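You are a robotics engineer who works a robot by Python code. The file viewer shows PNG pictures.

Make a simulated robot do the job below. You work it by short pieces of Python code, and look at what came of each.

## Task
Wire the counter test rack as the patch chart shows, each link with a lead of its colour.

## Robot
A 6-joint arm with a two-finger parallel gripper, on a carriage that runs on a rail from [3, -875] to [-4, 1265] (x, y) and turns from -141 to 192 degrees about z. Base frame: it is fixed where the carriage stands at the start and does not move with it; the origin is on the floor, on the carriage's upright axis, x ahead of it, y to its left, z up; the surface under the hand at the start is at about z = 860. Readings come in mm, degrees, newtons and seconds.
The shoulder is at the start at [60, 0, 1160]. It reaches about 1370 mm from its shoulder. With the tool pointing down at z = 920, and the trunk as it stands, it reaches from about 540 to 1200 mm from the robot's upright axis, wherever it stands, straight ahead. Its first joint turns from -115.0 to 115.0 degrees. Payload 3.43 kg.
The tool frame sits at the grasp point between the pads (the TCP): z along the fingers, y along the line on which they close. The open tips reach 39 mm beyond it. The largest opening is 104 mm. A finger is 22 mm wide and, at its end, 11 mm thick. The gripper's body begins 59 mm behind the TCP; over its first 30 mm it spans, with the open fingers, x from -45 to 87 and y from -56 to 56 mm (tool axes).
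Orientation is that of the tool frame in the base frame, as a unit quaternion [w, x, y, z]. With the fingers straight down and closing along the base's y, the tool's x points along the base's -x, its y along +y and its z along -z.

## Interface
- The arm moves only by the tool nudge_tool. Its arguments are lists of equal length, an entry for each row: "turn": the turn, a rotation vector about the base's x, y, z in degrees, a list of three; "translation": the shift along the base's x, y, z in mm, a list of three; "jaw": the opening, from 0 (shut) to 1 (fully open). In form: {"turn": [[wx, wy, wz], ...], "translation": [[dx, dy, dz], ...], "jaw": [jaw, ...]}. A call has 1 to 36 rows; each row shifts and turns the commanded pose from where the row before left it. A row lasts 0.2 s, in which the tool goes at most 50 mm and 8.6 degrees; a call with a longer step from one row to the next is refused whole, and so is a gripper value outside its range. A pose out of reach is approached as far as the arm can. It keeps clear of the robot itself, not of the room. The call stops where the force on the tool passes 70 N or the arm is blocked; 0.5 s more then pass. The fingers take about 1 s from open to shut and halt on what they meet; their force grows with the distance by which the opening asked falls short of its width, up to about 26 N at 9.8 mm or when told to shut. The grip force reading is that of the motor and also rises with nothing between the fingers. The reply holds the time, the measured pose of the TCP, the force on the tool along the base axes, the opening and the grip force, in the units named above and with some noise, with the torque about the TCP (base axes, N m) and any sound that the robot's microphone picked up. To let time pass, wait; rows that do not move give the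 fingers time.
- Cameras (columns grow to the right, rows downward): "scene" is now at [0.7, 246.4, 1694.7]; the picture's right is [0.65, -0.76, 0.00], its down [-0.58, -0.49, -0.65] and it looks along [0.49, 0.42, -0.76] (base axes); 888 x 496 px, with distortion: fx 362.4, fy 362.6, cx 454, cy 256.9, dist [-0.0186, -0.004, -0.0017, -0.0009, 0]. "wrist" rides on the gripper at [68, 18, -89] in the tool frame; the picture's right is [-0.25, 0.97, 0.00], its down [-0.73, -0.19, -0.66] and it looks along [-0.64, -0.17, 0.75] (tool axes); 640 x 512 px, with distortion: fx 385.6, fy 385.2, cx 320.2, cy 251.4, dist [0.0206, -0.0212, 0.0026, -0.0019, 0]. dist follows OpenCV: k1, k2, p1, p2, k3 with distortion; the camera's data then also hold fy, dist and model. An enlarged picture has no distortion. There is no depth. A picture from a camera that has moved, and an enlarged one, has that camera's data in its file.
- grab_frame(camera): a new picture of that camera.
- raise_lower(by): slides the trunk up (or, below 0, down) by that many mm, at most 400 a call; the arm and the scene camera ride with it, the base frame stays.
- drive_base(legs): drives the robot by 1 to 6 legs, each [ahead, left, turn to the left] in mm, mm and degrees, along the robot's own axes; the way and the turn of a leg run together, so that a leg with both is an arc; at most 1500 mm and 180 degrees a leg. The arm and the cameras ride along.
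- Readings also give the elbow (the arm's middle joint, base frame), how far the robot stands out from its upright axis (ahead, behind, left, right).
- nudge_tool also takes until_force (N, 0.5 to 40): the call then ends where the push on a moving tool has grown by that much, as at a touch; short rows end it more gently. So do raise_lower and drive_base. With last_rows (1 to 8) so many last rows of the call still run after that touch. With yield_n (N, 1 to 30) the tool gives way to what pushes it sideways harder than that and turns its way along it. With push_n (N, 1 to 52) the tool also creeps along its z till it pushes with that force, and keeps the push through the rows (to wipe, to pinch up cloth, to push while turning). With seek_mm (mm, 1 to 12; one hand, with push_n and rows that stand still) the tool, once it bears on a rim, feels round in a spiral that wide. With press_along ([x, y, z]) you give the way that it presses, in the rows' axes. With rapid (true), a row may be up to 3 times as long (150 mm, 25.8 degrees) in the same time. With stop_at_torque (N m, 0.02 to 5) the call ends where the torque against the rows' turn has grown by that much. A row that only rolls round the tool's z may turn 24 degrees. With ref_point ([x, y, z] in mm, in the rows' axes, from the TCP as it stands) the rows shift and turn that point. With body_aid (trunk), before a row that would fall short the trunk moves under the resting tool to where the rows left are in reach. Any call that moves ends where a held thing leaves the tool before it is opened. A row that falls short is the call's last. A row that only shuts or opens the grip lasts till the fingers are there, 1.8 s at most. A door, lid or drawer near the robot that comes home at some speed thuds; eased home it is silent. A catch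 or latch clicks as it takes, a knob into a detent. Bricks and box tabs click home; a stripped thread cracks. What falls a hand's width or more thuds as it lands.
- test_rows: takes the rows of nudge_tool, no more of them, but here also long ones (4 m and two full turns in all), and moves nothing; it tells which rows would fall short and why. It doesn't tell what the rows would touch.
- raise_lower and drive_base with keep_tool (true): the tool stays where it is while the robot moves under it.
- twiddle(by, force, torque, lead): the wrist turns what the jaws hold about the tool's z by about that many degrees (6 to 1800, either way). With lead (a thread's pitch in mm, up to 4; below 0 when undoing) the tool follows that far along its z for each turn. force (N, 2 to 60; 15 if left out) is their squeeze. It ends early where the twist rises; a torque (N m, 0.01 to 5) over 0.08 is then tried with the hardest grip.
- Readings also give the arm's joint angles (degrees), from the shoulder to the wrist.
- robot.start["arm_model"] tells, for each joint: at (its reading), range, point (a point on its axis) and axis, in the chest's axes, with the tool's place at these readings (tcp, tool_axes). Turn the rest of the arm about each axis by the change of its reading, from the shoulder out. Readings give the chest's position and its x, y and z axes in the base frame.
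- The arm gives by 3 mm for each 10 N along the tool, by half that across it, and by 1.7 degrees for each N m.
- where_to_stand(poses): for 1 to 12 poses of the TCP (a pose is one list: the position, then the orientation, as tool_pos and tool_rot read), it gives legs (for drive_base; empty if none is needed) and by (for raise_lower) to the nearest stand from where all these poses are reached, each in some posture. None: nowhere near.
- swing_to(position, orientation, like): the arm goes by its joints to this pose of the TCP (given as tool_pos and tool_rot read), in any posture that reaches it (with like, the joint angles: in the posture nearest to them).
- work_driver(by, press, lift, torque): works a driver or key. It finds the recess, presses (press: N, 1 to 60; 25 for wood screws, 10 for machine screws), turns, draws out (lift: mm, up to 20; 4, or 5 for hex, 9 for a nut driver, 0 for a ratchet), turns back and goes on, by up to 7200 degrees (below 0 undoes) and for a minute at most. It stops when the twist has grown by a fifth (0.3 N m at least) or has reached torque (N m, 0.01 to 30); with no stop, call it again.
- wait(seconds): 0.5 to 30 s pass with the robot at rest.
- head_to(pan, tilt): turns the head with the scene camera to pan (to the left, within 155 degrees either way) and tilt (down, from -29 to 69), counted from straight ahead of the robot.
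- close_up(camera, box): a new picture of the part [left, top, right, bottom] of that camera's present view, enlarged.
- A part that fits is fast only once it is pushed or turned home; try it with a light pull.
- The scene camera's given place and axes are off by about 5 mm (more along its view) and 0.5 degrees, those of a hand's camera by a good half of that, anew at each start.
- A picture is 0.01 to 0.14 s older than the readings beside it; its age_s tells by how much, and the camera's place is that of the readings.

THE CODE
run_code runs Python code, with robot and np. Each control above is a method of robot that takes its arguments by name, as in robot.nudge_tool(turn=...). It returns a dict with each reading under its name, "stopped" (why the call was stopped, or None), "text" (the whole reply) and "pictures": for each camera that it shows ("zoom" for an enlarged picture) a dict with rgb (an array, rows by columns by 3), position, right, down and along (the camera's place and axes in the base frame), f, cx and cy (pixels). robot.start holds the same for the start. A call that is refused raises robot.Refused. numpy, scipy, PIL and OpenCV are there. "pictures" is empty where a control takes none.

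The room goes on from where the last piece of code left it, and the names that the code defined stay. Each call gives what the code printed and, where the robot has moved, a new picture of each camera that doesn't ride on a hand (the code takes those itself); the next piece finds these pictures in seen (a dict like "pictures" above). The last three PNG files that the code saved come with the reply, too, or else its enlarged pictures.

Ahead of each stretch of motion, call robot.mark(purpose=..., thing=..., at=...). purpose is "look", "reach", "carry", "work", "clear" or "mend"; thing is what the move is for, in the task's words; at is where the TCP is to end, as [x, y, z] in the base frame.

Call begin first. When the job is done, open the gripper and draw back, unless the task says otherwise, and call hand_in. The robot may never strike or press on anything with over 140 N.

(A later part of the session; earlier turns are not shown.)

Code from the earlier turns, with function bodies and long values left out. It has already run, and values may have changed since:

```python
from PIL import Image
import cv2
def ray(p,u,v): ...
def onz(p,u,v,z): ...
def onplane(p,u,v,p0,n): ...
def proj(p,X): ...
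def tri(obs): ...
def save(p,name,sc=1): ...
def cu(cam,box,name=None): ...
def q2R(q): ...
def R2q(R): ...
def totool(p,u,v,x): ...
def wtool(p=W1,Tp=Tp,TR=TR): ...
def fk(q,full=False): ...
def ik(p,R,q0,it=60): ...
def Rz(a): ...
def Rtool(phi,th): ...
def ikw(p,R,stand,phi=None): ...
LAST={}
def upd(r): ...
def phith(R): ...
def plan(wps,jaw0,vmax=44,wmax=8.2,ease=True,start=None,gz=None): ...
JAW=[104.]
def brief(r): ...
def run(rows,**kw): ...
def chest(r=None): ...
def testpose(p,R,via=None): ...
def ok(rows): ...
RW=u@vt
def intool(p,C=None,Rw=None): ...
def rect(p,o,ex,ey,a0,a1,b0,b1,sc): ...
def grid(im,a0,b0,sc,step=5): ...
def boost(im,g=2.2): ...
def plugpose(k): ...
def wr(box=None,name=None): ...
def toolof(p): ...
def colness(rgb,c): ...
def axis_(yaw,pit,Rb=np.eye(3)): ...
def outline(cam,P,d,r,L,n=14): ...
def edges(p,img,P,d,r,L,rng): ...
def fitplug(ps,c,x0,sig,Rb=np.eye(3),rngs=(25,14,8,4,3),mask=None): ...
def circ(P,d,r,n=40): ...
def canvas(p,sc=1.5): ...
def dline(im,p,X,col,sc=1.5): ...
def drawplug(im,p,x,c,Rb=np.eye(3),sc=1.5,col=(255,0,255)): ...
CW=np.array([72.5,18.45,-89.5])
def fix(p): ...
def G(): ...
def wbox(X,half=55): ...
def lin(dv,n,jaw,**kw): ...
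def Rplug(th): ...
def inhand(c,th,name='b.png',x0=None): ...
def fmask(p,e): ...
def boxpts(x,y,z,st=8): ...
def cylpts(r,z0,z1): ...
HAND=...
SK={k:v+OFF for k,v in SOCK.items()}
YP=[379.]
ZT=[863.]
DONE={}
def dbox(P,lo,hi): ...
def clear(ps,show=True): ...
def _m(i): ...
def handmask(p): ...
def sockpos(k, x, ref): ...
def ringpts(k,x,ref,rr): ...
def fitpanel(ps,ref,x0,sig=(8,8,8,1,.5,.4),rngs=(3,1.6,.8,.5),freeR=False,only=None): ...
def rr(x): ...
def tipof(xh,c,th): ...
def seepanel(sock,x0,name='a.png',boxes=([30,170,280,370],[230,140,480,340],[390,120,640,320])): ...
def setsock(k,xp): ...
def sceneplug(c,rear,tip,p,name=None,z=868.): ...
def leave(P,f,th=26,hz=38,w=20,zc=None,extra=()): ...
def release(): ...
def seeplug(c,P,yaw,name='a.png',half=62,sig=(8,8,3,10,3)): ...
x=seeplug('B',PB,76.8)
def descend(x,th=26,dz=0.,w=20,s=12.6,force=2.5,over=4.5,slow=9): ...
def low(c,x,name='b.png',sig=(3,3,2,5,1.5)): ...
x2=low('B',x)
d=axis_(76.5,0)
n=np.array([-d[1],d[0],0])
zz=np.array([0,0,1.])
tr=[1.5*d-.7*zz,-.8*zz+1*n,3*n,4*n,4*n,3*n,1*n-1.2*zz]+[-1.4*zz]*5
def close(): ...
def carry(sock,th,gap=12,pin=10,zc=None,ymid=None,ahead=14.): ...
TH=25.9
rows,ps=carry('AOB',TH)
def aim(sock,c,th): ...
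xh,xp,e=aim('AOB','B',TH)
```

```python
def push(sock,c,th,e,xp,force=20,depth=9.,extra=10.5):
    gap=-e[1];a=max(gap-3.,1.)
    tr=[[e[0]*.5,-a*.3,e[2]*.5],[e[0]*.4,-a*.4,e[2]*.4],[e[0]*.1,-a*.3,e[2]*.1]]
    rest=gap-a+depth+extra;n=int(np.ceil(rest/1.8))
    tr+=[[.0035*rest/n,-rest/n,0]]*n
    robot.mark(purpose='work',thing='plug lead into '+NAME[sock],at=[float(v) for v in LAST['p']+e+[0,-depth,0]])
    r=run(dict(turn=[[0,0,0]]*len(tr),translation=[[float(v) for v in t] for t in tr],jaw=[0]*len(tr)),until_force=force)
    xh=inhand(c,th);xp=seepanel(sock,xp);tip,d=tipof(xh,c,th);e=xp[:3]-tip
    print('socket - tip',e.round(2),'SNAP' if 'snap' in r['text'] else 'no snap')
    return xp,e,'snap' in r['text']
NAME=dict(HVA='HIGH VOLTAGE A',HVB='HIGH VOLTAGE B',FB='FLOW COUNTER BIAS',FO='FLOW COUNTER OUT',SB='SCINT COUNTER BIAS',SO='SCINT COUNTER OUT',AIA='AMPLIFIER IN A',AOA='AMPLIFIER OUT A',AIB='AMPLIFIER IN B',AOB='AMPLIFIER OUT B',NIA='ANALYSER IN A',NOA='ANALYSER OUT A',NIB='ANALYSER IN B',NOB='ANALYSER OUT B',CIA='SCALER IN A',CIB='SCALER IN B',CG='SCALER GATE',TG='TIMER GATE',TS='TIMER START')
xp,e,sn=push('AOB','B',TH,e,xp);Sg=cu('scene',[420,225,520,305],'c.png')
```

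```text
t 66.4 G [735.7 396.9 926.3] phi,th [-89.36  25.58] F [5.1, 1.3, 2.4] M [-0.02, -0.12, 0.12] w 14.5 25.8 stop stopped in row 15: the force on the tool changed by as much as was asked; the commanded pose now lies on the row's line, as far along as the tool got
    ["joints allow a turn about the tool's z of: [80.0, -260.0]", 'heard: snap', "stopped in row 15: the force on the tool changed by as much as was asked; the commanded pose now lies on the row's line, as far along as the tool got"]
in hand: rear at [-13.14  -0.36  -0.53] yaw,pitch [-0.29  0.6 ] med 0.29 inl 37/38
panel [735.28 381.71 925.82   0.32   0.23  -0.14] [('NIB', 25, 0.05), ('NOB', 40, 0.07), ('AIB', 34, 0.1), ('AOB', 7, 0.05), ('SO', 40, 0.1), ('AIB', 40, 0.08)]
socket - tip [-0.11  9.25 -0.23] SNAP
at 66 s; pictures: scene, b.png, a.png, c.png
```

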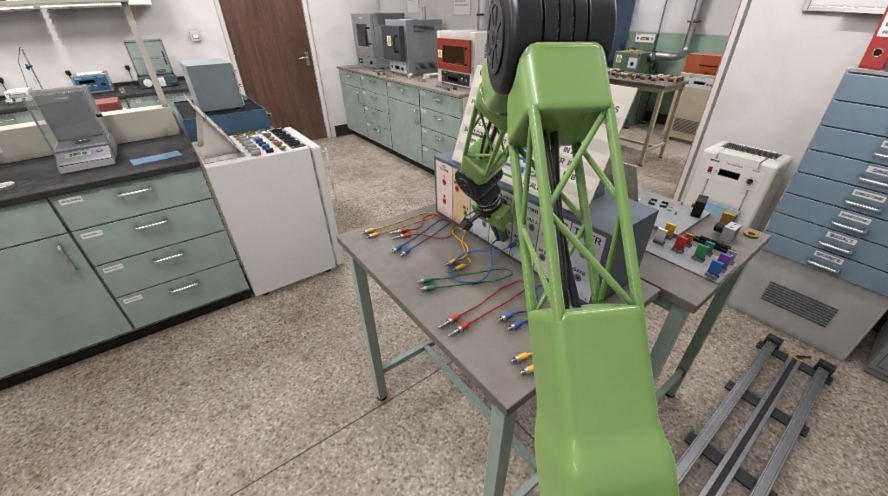

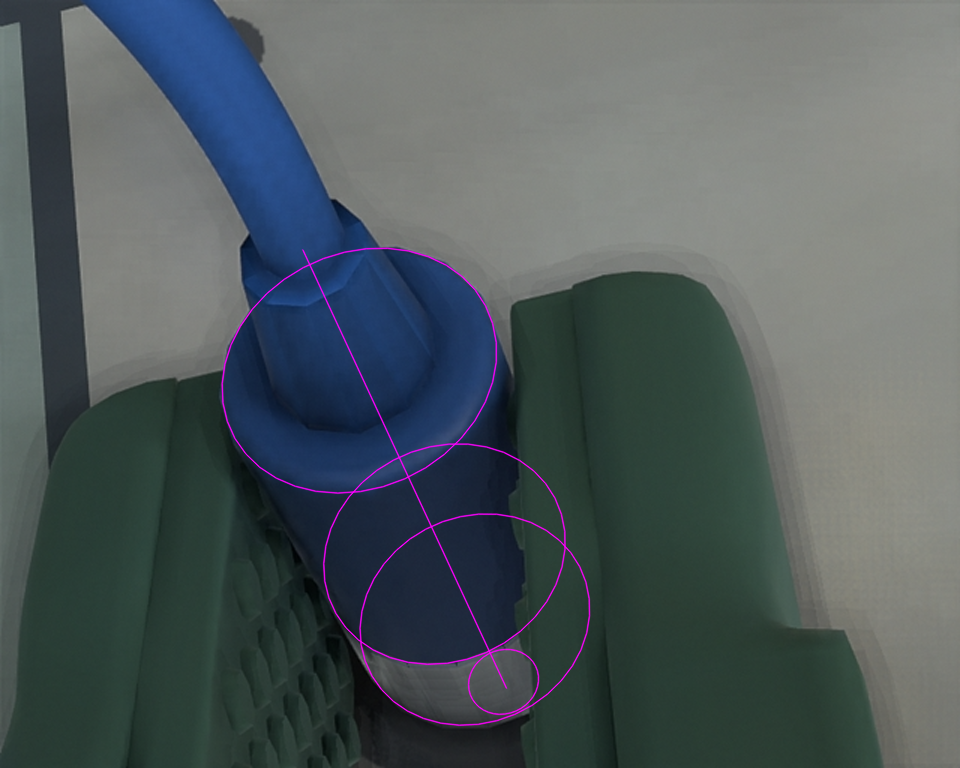

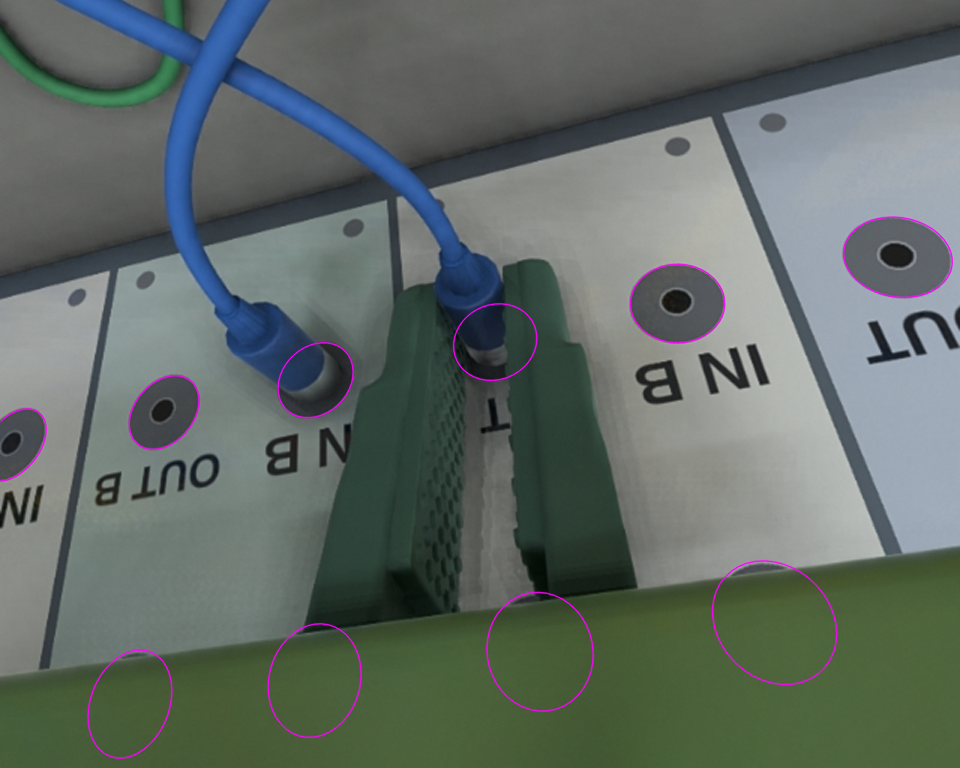

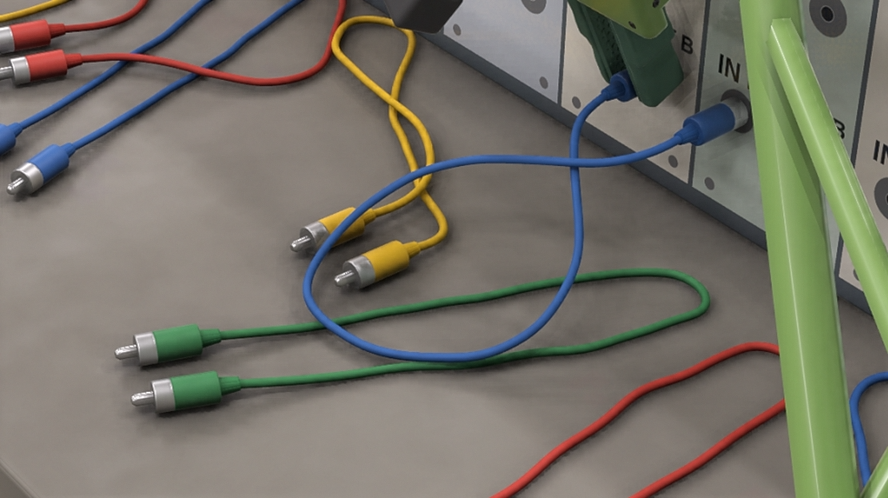

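```python
DONE['AOB']='B'
def armgeo(q=None):
    q=LAST['r']['joint angles'] if q is None else q
    pc,Rc=chest();p,R,pts,axs=fk(q,True)
    return pc+Rc@p,Rc@R,pc+pts@Rc.T,axs@Rc.T
p_,R_,pts,axs=armgeo();print(p_,LAST['p'],pts[4],axs[4])
Sw=cu('scene',[430,140,540,250]);im=canvas(Sw)
w=pts[4];a5=axs[4]/np.linalg.norm(axs[4])
for t in(-50,50): dline(im,Sw,circ(w+t*a5,a5,45),(255,0,255))
dline(im,Sw,np.array([w-50*a5,w+50*a5]),(255,255,0))
dline(im,Sw,np.array([w,p_,p_+18.6*R_[:,2]]),(255,255,0))
cc=np.array([[a,b,c] for a in(-13,13) for b in(-13,13) for c in(-26,0)])@RW.T+CW
for X in cc: 
    u=(proj(Sw,p_+R_@X)+.5)*1.5;cv2.circle(im,(int(u[0]),int(u[1])),3,(0,255,255),-1)
Image.fromarray(im).save('a.png')
SB2=cu('scene',[430,230,530,300],'b.png')
```

```text
[736.108 403.837 944.285] [735.5 404.9 943.1] [ 733.883  496.634 1137.557] [-0.022  0.901 -0.433]
at 66 s; pictures: a.png, b.png
```

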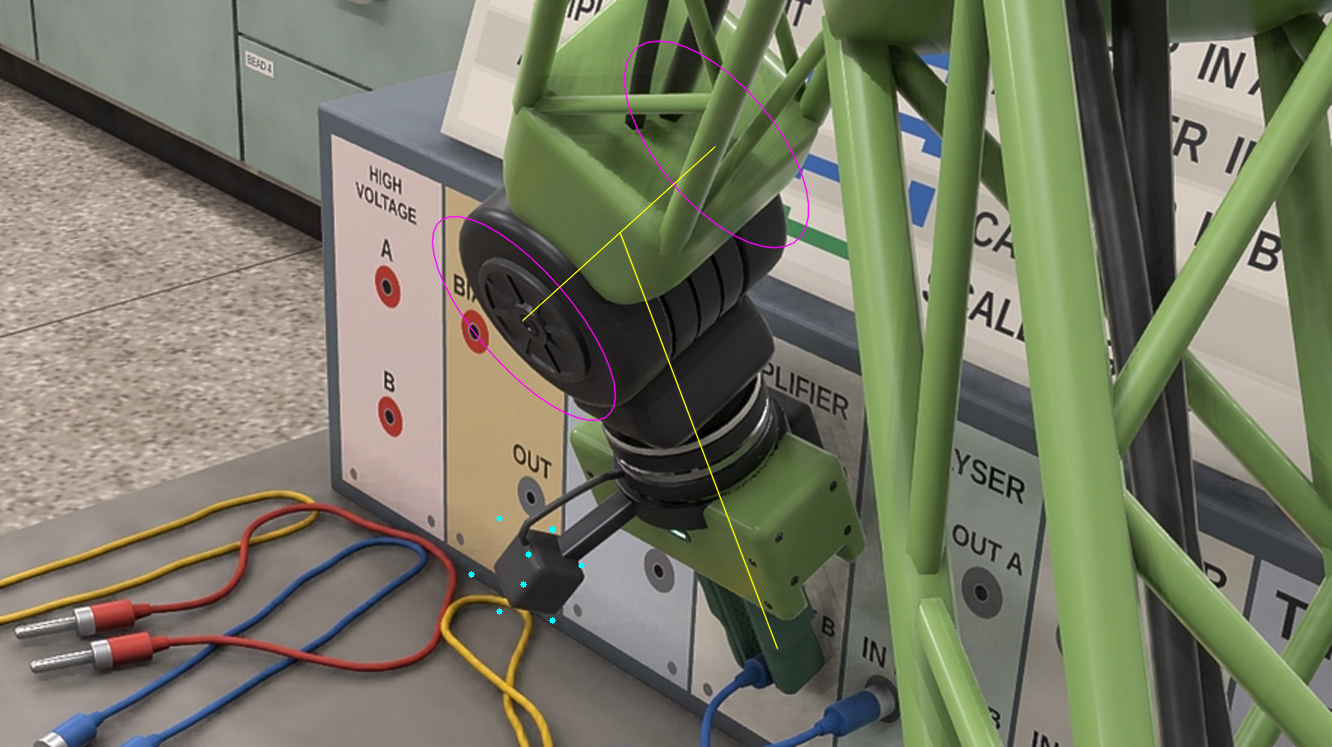

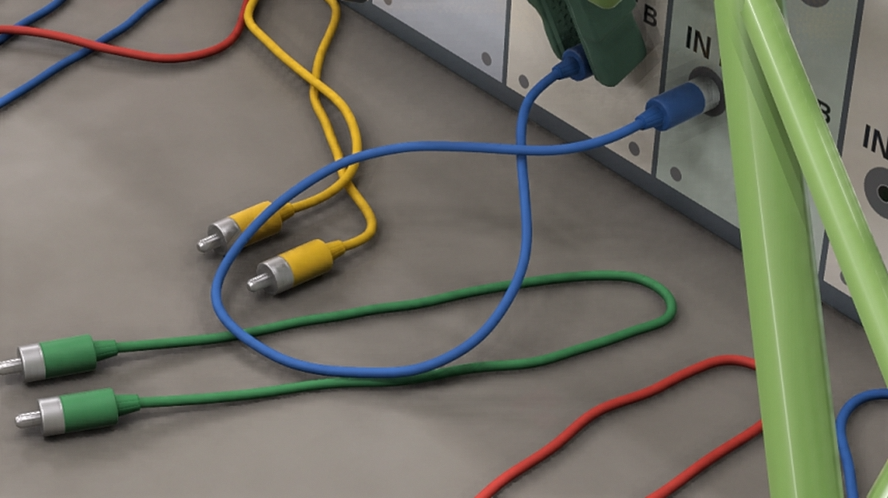

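```python
HAND['cam']=boxpts((-14,14),(-14,14),(-27,1),7)@RW.T+CW
HAND.pop('wrist');HAND['fl']=np.vstack([cylpts(36,-155,-120),cylpts(46,-180,-155)])
def clear(ps,show=True):
    best={};pc,Rc=chest();q=np.array(LAST['r']['joint angles'],float)
    cn=np.array([0,np.cos(np.radians(20)),np.sin(np.radians(20))]);cu_=np.array([0,-cn[2],cn[1]])
    for i,(p,R) in enumerate(ps):
        parts={n:p+Hh@R.T for n,Hh in HAND.items()}
        q,e=ik(Rc.T@(p-pc),Rc.T@R,q);_,_,pts,axs=armgeo(q);a5=axs[4]/np.linalg.norm(axs[4]);a4=axs[3]/np.linalg.norm(axs[3]);a3=np.cross(a4,a5)
        parts['wrist']=np.vstack([circ(pts[4]+t*a5,a5,41,20) for t in(-48,0,48)])
        parts['fore']=np.array([pts[4]-s*a4+u*w*a5+v*w*a3 for s,w in((35,42),(100,52),(200,60),(300,65)) for u in(-1,0,1) for v in(-1,0,1)])
        for n,P in parts.items():
            ds={'rack':dbox(P,[428,180,850],[1103,YP[0]+1,1076]).min()}
            Q=P-[0,368,1085];ds['chart']=dbox(np.stack([Q[:,0],Q@cn,Q@cu_],1),[508,-8,-5],[1022,0,282]).min()
            if n!='fing': ds['table']=P[:,2].min()-ZT[0]
            for k in DONE:
                s=SK[k];ds['plug '+k]=dbox(P,[s[0]-7,YP[0],s[2]-7],[s[0]+7,YP[0]+38,s[2]+7]).min()
            for k,v in ds.items():
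                if v<best.get((n,k),(1e9,))[0]: best[(n,k)]=(v,i)
    o=sorted((round(float(v[0]),1),'-'.join(k),v[1]) for k,v in best.items())[:4]
    if show: print('clear',o,'of',len(ps),'q',q.round())
    return o[0][0]
setsock('AOB',[735.6,380.6,926.5])
g0=G();z=LAST['R'][:,2]
rows,ps=plan([(g0-38*z,-90,25.6,26),([742,465,985],-62,25,24),([785,535,985],15,20,21)],26)
assert clear(ps[2:])>8;ok(rows)
robot.mark(purpose='clear',thing='blue lead in AMPLIFIER OUT B',at=[float(v) for v in ps[2][0]])
r=release()
robot.mark(purpose='reach',thing='yellow lead, first plug',at=[759,530,888])
r=run(rows)
M1=fix(wr(None,'a.png'));SB2=cu('scene',[430,230,530,300],'b.png')
```

```text
clear [(45.3, 'fing-rack', 0), (49.0, 'fing-plug AOB', 0), (50.2, 'box-rack', 0), (51.1, 'fing-plug NIB', 0)] of 14 q [  4.  30.   0. 103.  24.  35. -63.]
t 67.3 G [736.  397.1 926.3] phi,th [-89.18  25.66] F [-0.1, 0.3, -0.1] M [-0.02, -0.01, 0.01] w 25.7 0.1 stop None
    ['mean force: [0.18, -0.43, -0.13]', "joints allow a turn about the tool's z of: [80.0, -260.0]"]
t 71.1 G [784.3 535.1 984.1] phi,th [14.77 20.76] F [0.0, 0.3, 0.5] M [-0.01, -0.02, -0.02] w 20.6 0.0 stop None
    ["joints allow a turn about the tool's z of: [230.0, -110.0]"]
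at 71 s; pictures: scene, a.png, b.png
```

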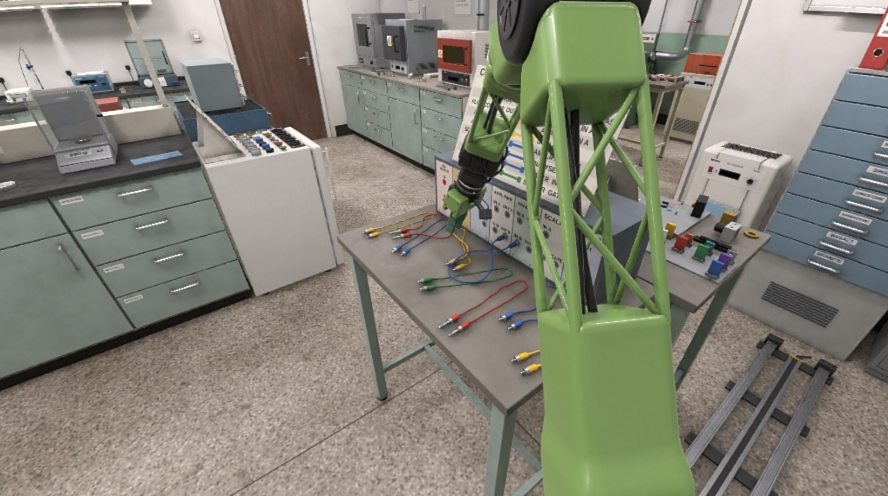

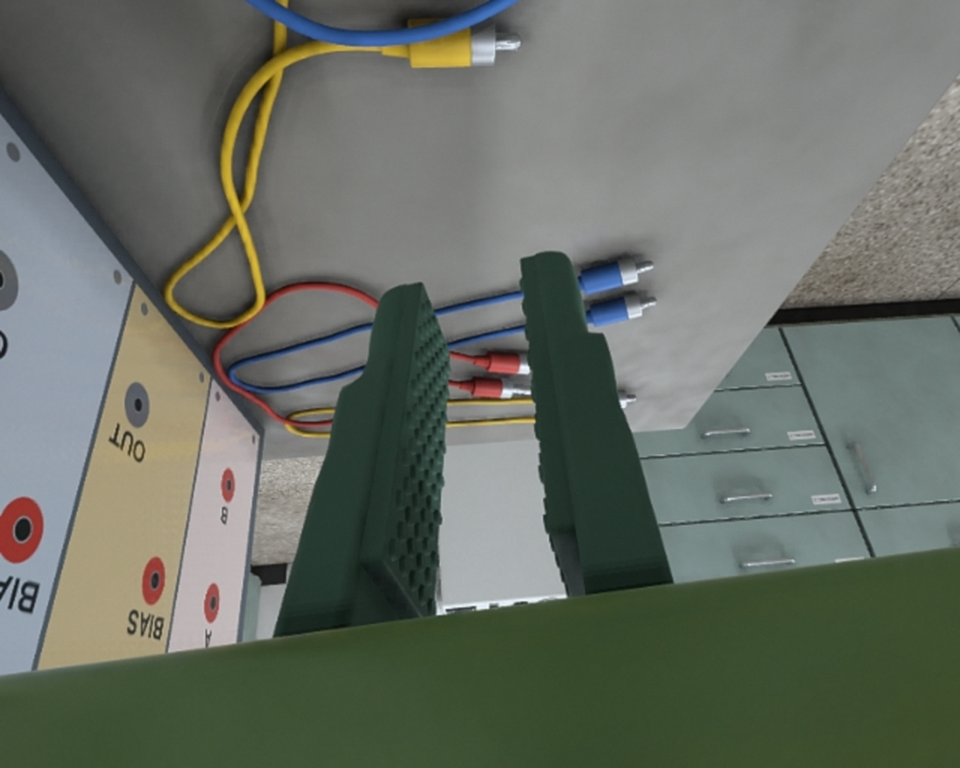

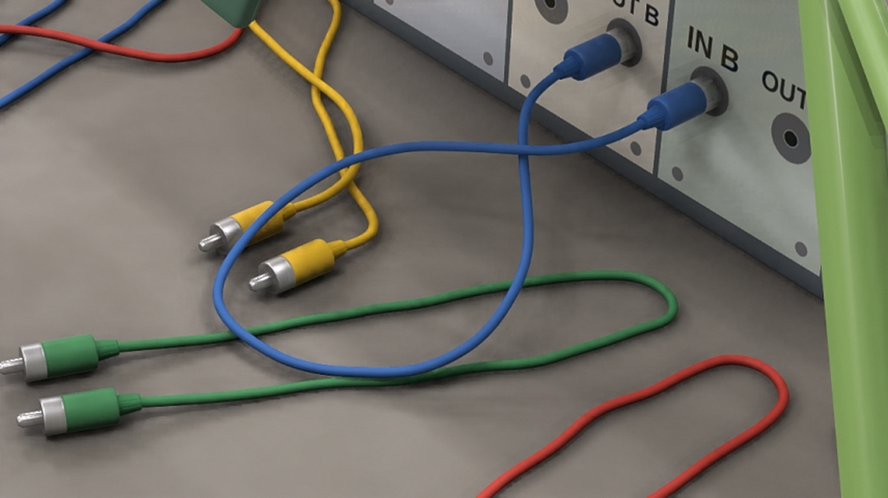

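```python
SOFF=np.array([6.,0.,3.])
def sfix(p):
    q=dict(p);q['position']=np.array(p['position'])+SOFF;return q
print('check',tri([(M1,520/1.5,42/1.5),(SB2,199,247)]),tri([(M1,520/1.5,42/1.5),(sfix(SB2),199,247)]))
from scipy.interpolate import splprep,splev
def curve(pts,n=200):
    t,_=splprep(np.array(pts,float).T,s=0,k=min(3,len(pts)-1));return np.array(splev(np.linspace(0,1,n),t)).T
cs=curve([(560,151),(480,147),(410,148),(350,161),(300,188),(260,222),(230,260),(218,295),(232,327),(270,353)])
for u in [(255,0),(300,22),(370,38),(440,29),(505,0)]:
    o=[tri([(M1,u[0]/1.5,u[1]/1.5),(sfix(SB2),*c)]) for c in cs]
    i=np.argmin([a[1][0] for a in o]);print(u,cs[i].round(),o[i][0].round(1),round(o[i][1][0],2))
xa=seeplug('Y',onz(M1,410/1.5,45/1.5,870),91,'a.png')
```

```text
check (array([794.296, 557.85 , 861.723]), [2.4074079095138283, 2.4074079095138865]) (array([795.121, 558.699, 865.671]), [0.6190582690098204, 0.6190582690099157])
(255, 0) [401. 149.] [759.3 484.6 902.6] 0.02
(300, 22) [372. 154.] [766.5 493.7 900. ] 0.01
(370, 38) [235. 331.] [853.3 498.2 761.4] 0.07
(440, 29) [282. 202.] [777.5 530.8 886.1] 0.06
(505, 0) [258. 224.] [768.5 549.4 888.3] 0.01
plug [788.71 521.14 873.94  89.59   0.68] med 0.22 inl 45/45
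at 71 s; pictures: a.png
```

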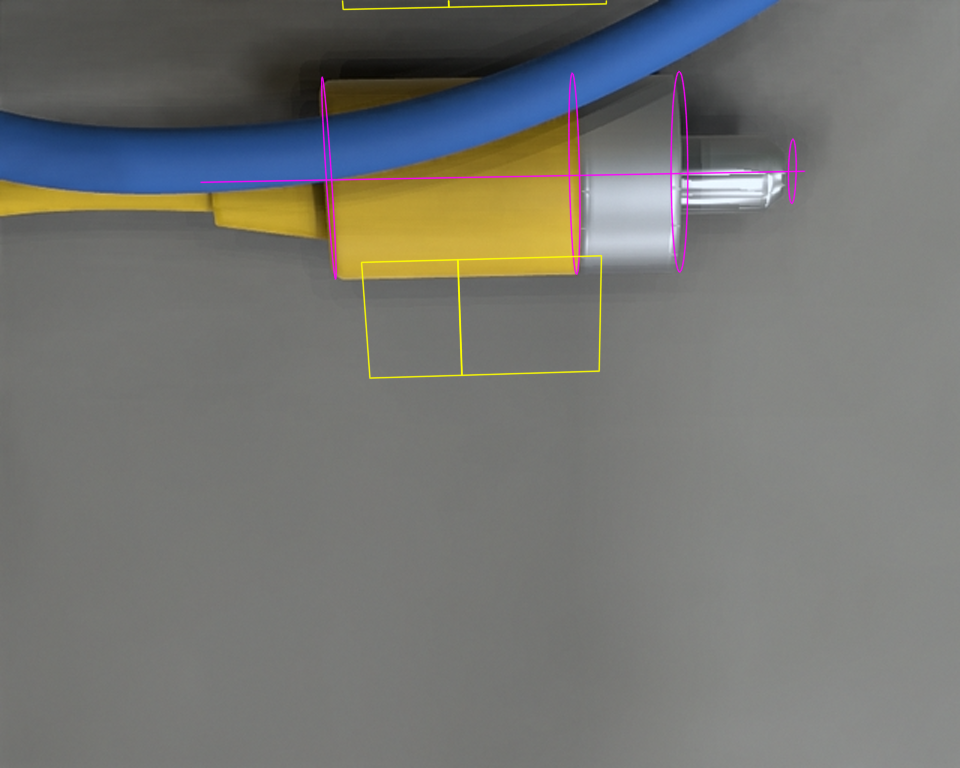

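```python
TH=20
rows,ps=plan([([792,560,960],70,TH,20),([792,558,910],90,TH,20)],21)
assert clear(ps)>8;ok(rows)
robot.mark(purpose='reach',thing='yellow lead, first plug',at=[792,528,888])
r=run(rows)
x=seeplug('Y',[792,521,870],90);M2=fix(wr(None,'b.png'))
cw=curve([(255,0),(300,22),(370,38),(440,29),(505,0)])/1.5
```

```text
clear [(38.6, 'cam-rack', 10), (47.4, 'wrist-rack', 10), (54.1, 'cam-plug AOB', 10), (55.7, 'wrist-chart', 10)] of 11 q [   3.   40.    0.   93.   21.   59. -131.]
t 73.9 G [792.8 557.6 908.6] phi,th [89.76 19.87] F [-0.2, -1.1, -0.4] M [-0.01, 0.03, -0.02] w 20.6 0.1 stop None
    ["joints allow a turn about the tool's z of: [300.0, -40.0]"]
plug [792.08 521.66 869.97  89.    -1.17] med 0.29 inl 70/70
at 74 s; pictures: scene, a.png, b.png
```

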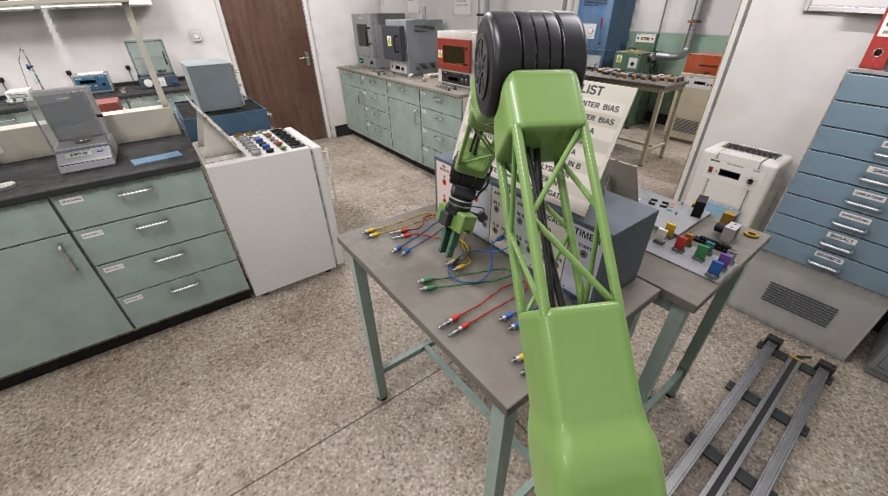

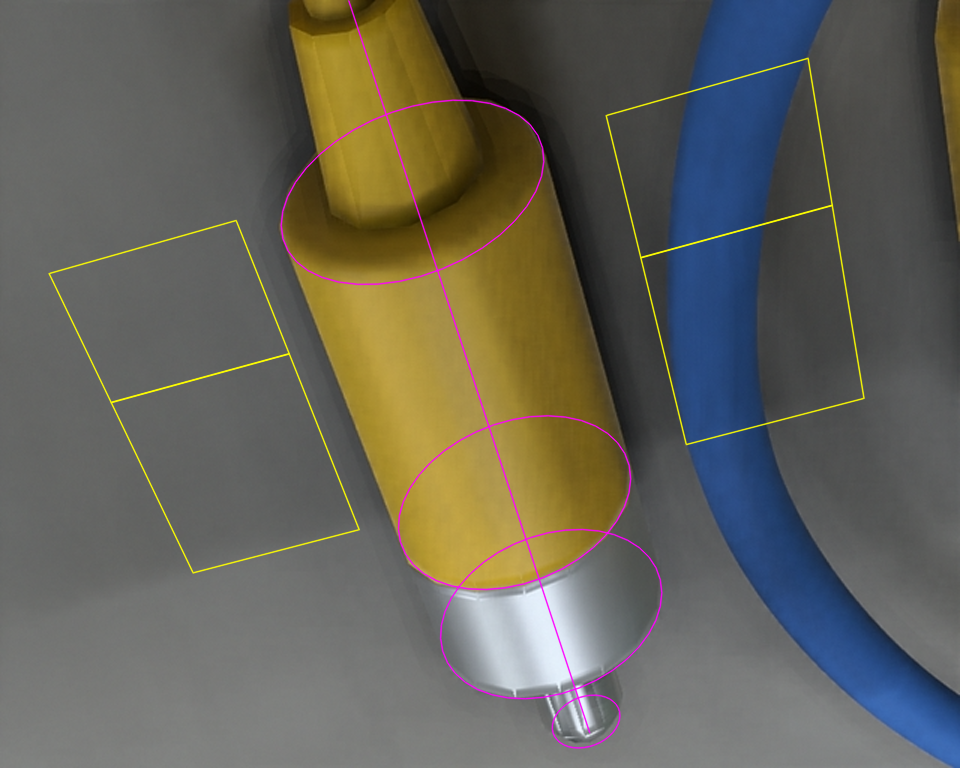

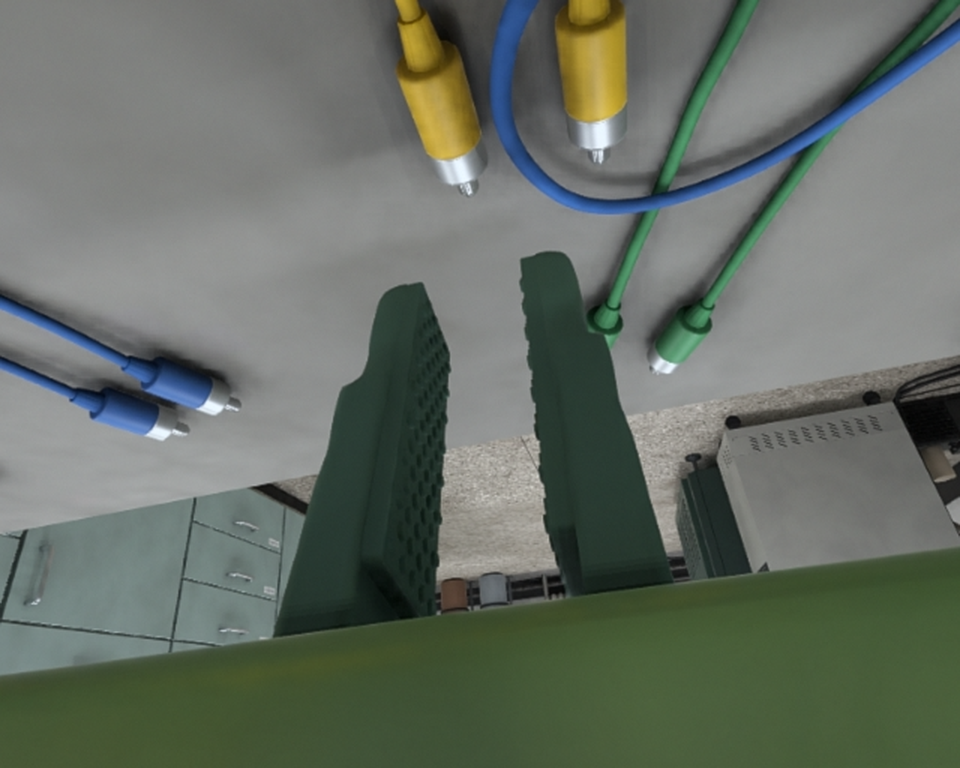

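```python
d=axis_(x[3],0);P=np.r_[x[:2],0]
wp=[(P+54*d+[0,0,890],x[3],TH,20),(P+52*d+[0,0,876],x[3],TH,20),(P+42*d+[0,0,872],x[3],TH,20),(P+13*d+[0,0,872],x[3],TH,20)]
rows,ps=plan(wp,20,vmax=5,wmax=2,ease=False)
for i in range(4):
    rows['turn'].append([0,0,0]);rows['translation'].append([0,0,-1.4]);rows['jaw'].append(20/104)
pe=(ps[-1][0]-[0,0,3],ps[-1][1])
assert clear(ps+[pe])>6;ok(rows)
r=run(rows,until_force=2.5)
x2=low('Y',x);Sg=cu('scene',[425,175,535,295],'c.png')
```

```text
clear [(12.8, 'wrist-rack', 17), (13.3, 'cam-plug AOB', 17), (15.5, 'cam-rack', 16), (23.0, 'wrist-chart', 17)] of 18 q [   5.   42.    0.   93.   21.   56. -133.]
t 78.7 G [792.3 534.1 870.2] phi,th [89.09 19.87] F [0.5, -0.4, 0.2] M [0.01, 0.04, 0.01] w 20.6 0.1 stop stopped in row 21: the force on the tool changed by as much as was asked; the commanded pose now lies on the row's line, as far along as the tool got
    ["joints allow a turn about the tool's z of: [300.0, -40.0]", "stopped in row 21: the force on the tool changed by as much as was asked; the commanded pose now lies on the row's line, as far along as the tool got"]
plug [791.49 521.76 871.11  88.79  -1.34] rel [-12.37   0.61   0.9 ] med 0.25 inl 69/69
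at 79 s; pictures: scene, b.png, c.png
```

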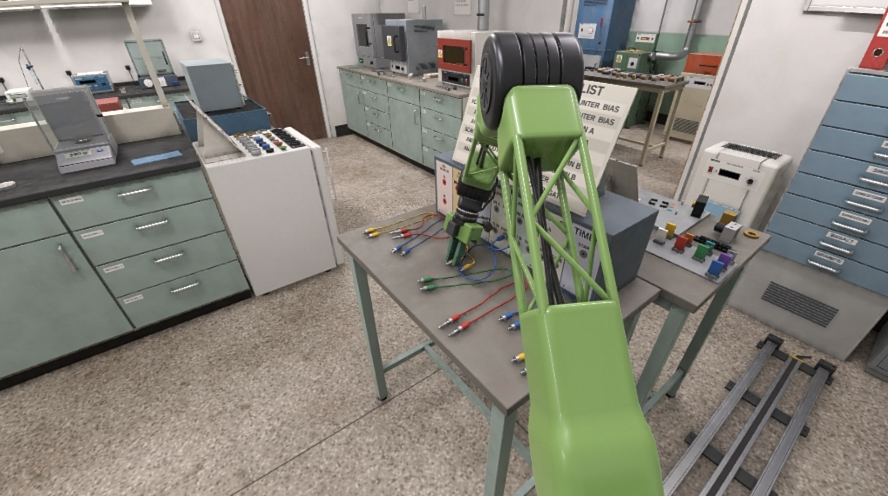

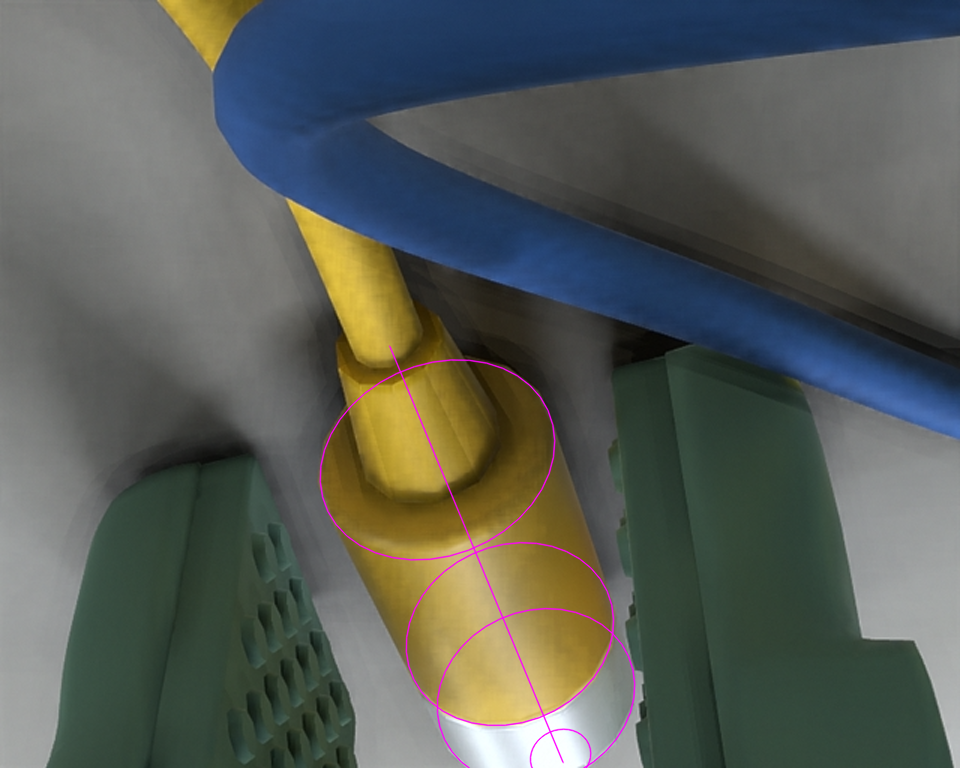

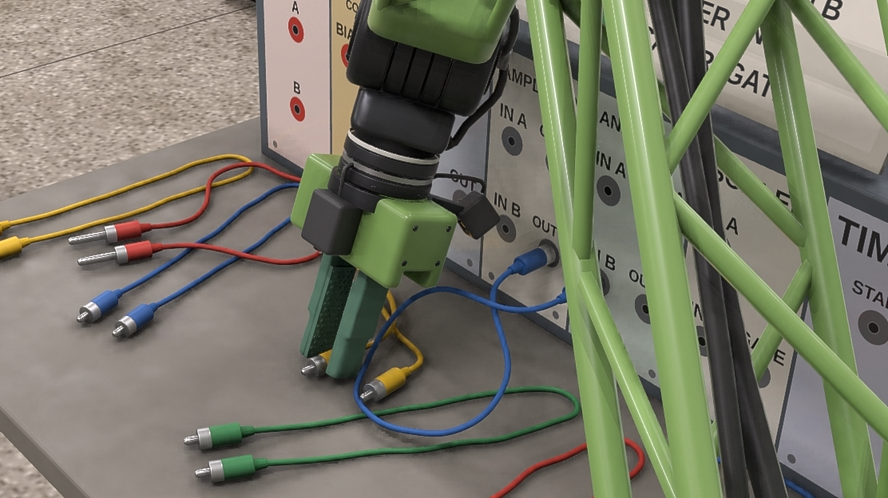

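```python
close();TH=19.9;xh0=inhand('Y',TH,None)
g0=G();s=SK['NIA'];ge=np.array([s[0],s[1]+14+10+15,s[2]])
rows,ps=plan([([g0[0]+10,555,915],86,TH,0),([790,555,985],40,TH,0),([735,510,1012],-25,TH,0),([ge[0]+3,ge[1]+28,s[2]+8],-80,TH,0),(ge,-89.8,TH,0)],0)
assert clear(ps)>8;ok(rows)
robot.mark(purpose='carry',thing='yellow lead to ANALYSER IN A',at=[float(v) for v in ps[-1][0]])
r=run(rows)
xh,xp,e=aim('NIA','Y',TH);Sg=cu('scene',[410,185,570,315],'c.png')
```

```text
t 79.2 G [792.  533.  869.3] phi,th [89.09 19.87] F [0.1, 0.7, -0.2] M [0.02, 0.01, 0.01] w 14.0 26.4 stop None
    ['mean force: [-0.23, -0.01, 0.14]', "joints allow a turn about the tool's z of: [300.0, -40.0]"]
in hand: rear at [-11.66  -0.18   0.86] yaw,pitch [-0.37 -0.82] med 0.28 inl 43/43
clear [(23.0, 'cam-rack', 0), (23.6, 'wrist-rack', 0), (27.6, 'box-rack', 24), (27.6, 'fing-rack', 24)] of 25 q [  6.  28.   0. 104. -27.  40.  78.]
t 84.7 G [688.9 420.7 996.9] phi,th [-89.91  19.95] F [0.1, 0.2, -0.7] M [0.0, -0.03, 0.0] w 14.0 25.8 stop None
    ["joints allow a turn about the tool's z of: [90.0, -250.0]"]
in hand: rear at [-11.3   -0.32   0.33] yaw,pitch [ 0.03 -0.88] med 0.41 inl 42/42
panel [689.88 380.33 996.57   0.34   0.07   0.09] [('NOB', 7, 0.1), ('CIA', 40, 0.29), ('CIB', 31, 0.12), ('CG', 40, 0.27), ('AOA', 25, 0.14), ('NIA', 11, 0.25), ('NIB', 21, 0.17), ('NOB', 33, 0.13), ('AIA', 33, 0.2), ('AOA', 35, 0.11), ('AOB', 17, 0.12)]
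socket - tip [  1.2  -14.08  -0.12] dir [ 0.002 -1.    -0.014]
at 85 s; pictures: scene, b.png, a.png, c.png
```

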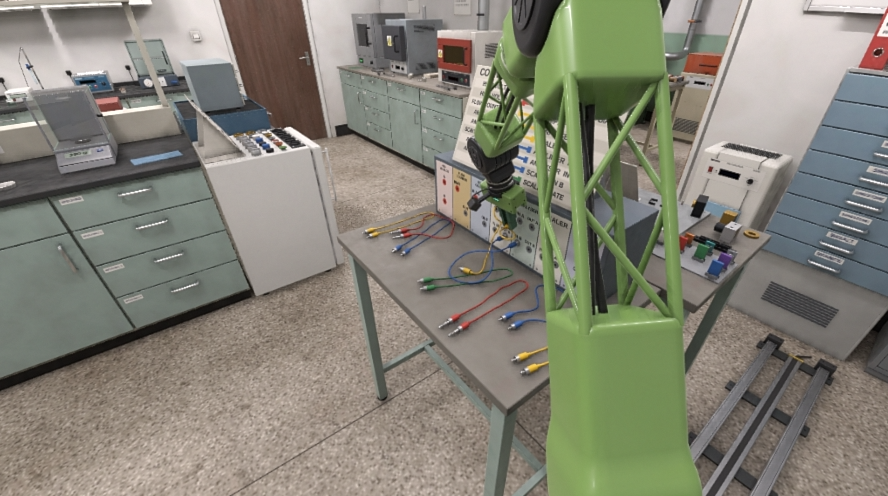

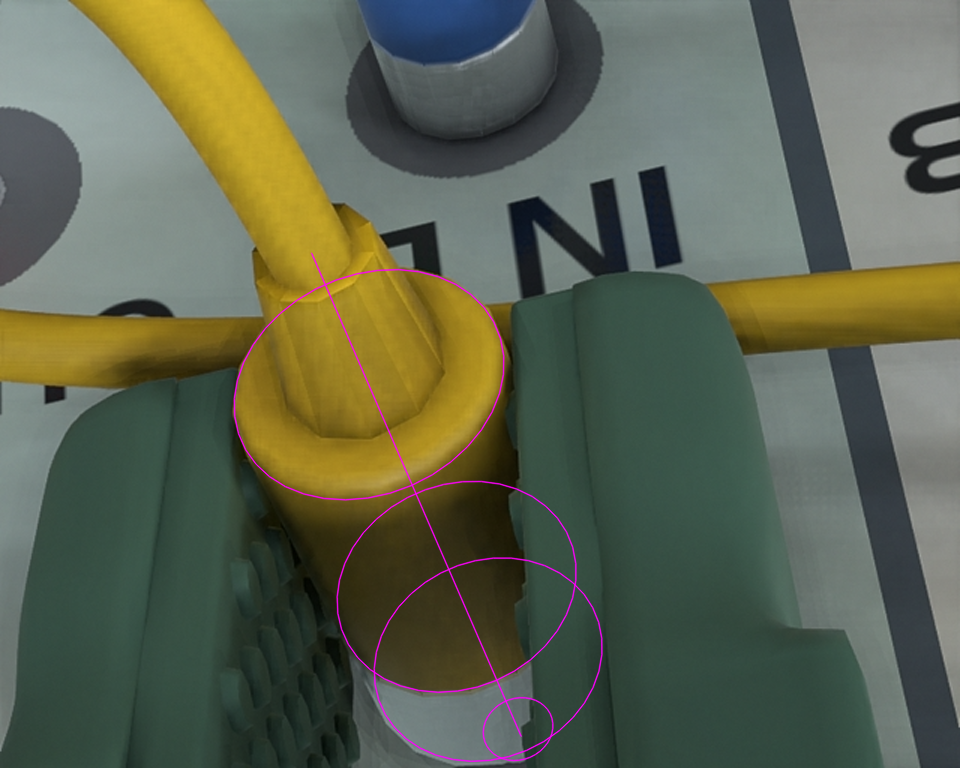

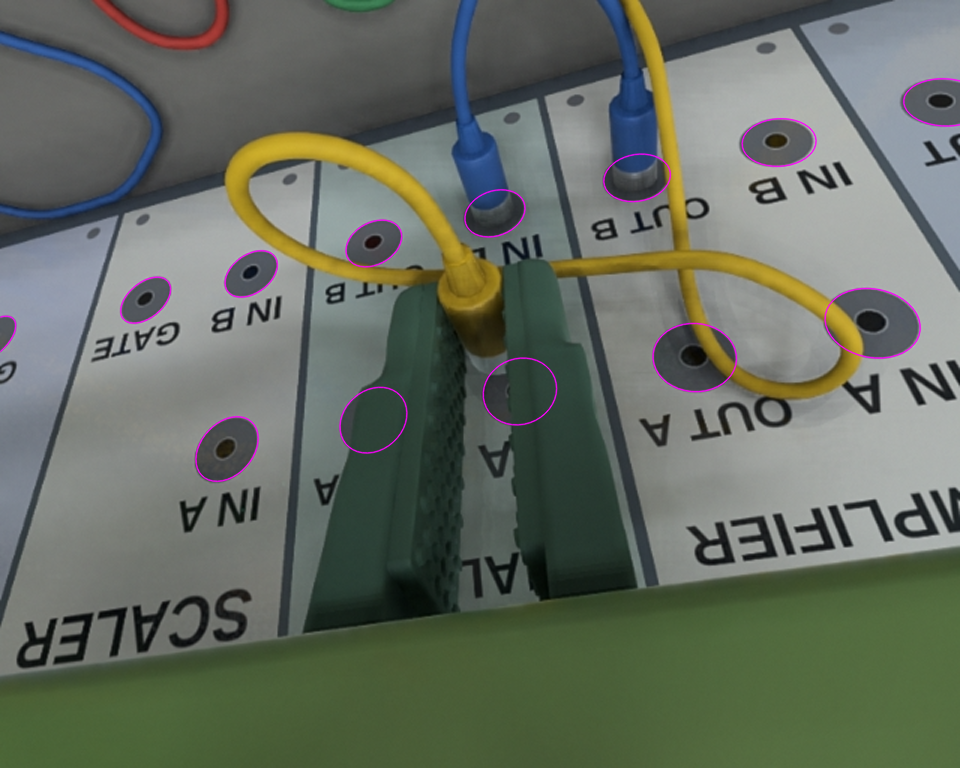

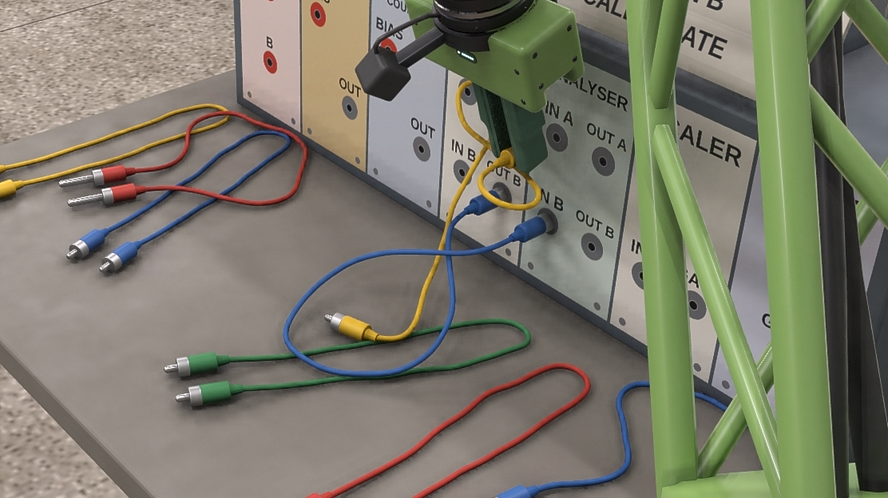

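```python
xp,e,sn=push('NIA','Y',TH,e,xp);Sg=cu('scene',[440,205,540,295],'c.png')
```

```text
t 88.2 G [688.6 396.5 997.7] phi,th [-89.69  19.3 ] F [1.3, 4.1, -1.1] M [0.07, -0.03, 0.05] w 14.0 26.1 stop stopped in row 15: the force on the tool changed by as much as was asked; the commanded pose now lies on the row's line, as far along as the tool got
    ["joints allow a turn about the tool's z of: [90.0, -240.0]", 'heard: snap', "stopped in row 15: the force on the tool changed by as much as was asked; the commanded pose now lies on the row's line, as far along as the tool got"]
in hand: rear at [-13.51  -0.21   0.18] yaw,pitch [-0.37 -2.08] med 0.31 inl 39/40
panel [688.31 380.98 996.08   0.24   0.32  -0.21] [('NOA', 32, 0.17), ('CIA', 40, 0.18), ('CG', 18, 0.35), ('AOA', 24, 0.09), ('NIA', 5, 0.24), ('NOA', 6, 0.06), ('AIA', 34, 0.1), ('AOA', 34, 0.07)]
socket - tip [ 0.05  8.53 -0.22] SNAP
at 88 s; pictures: scene, b.png, a.png, c.png
```

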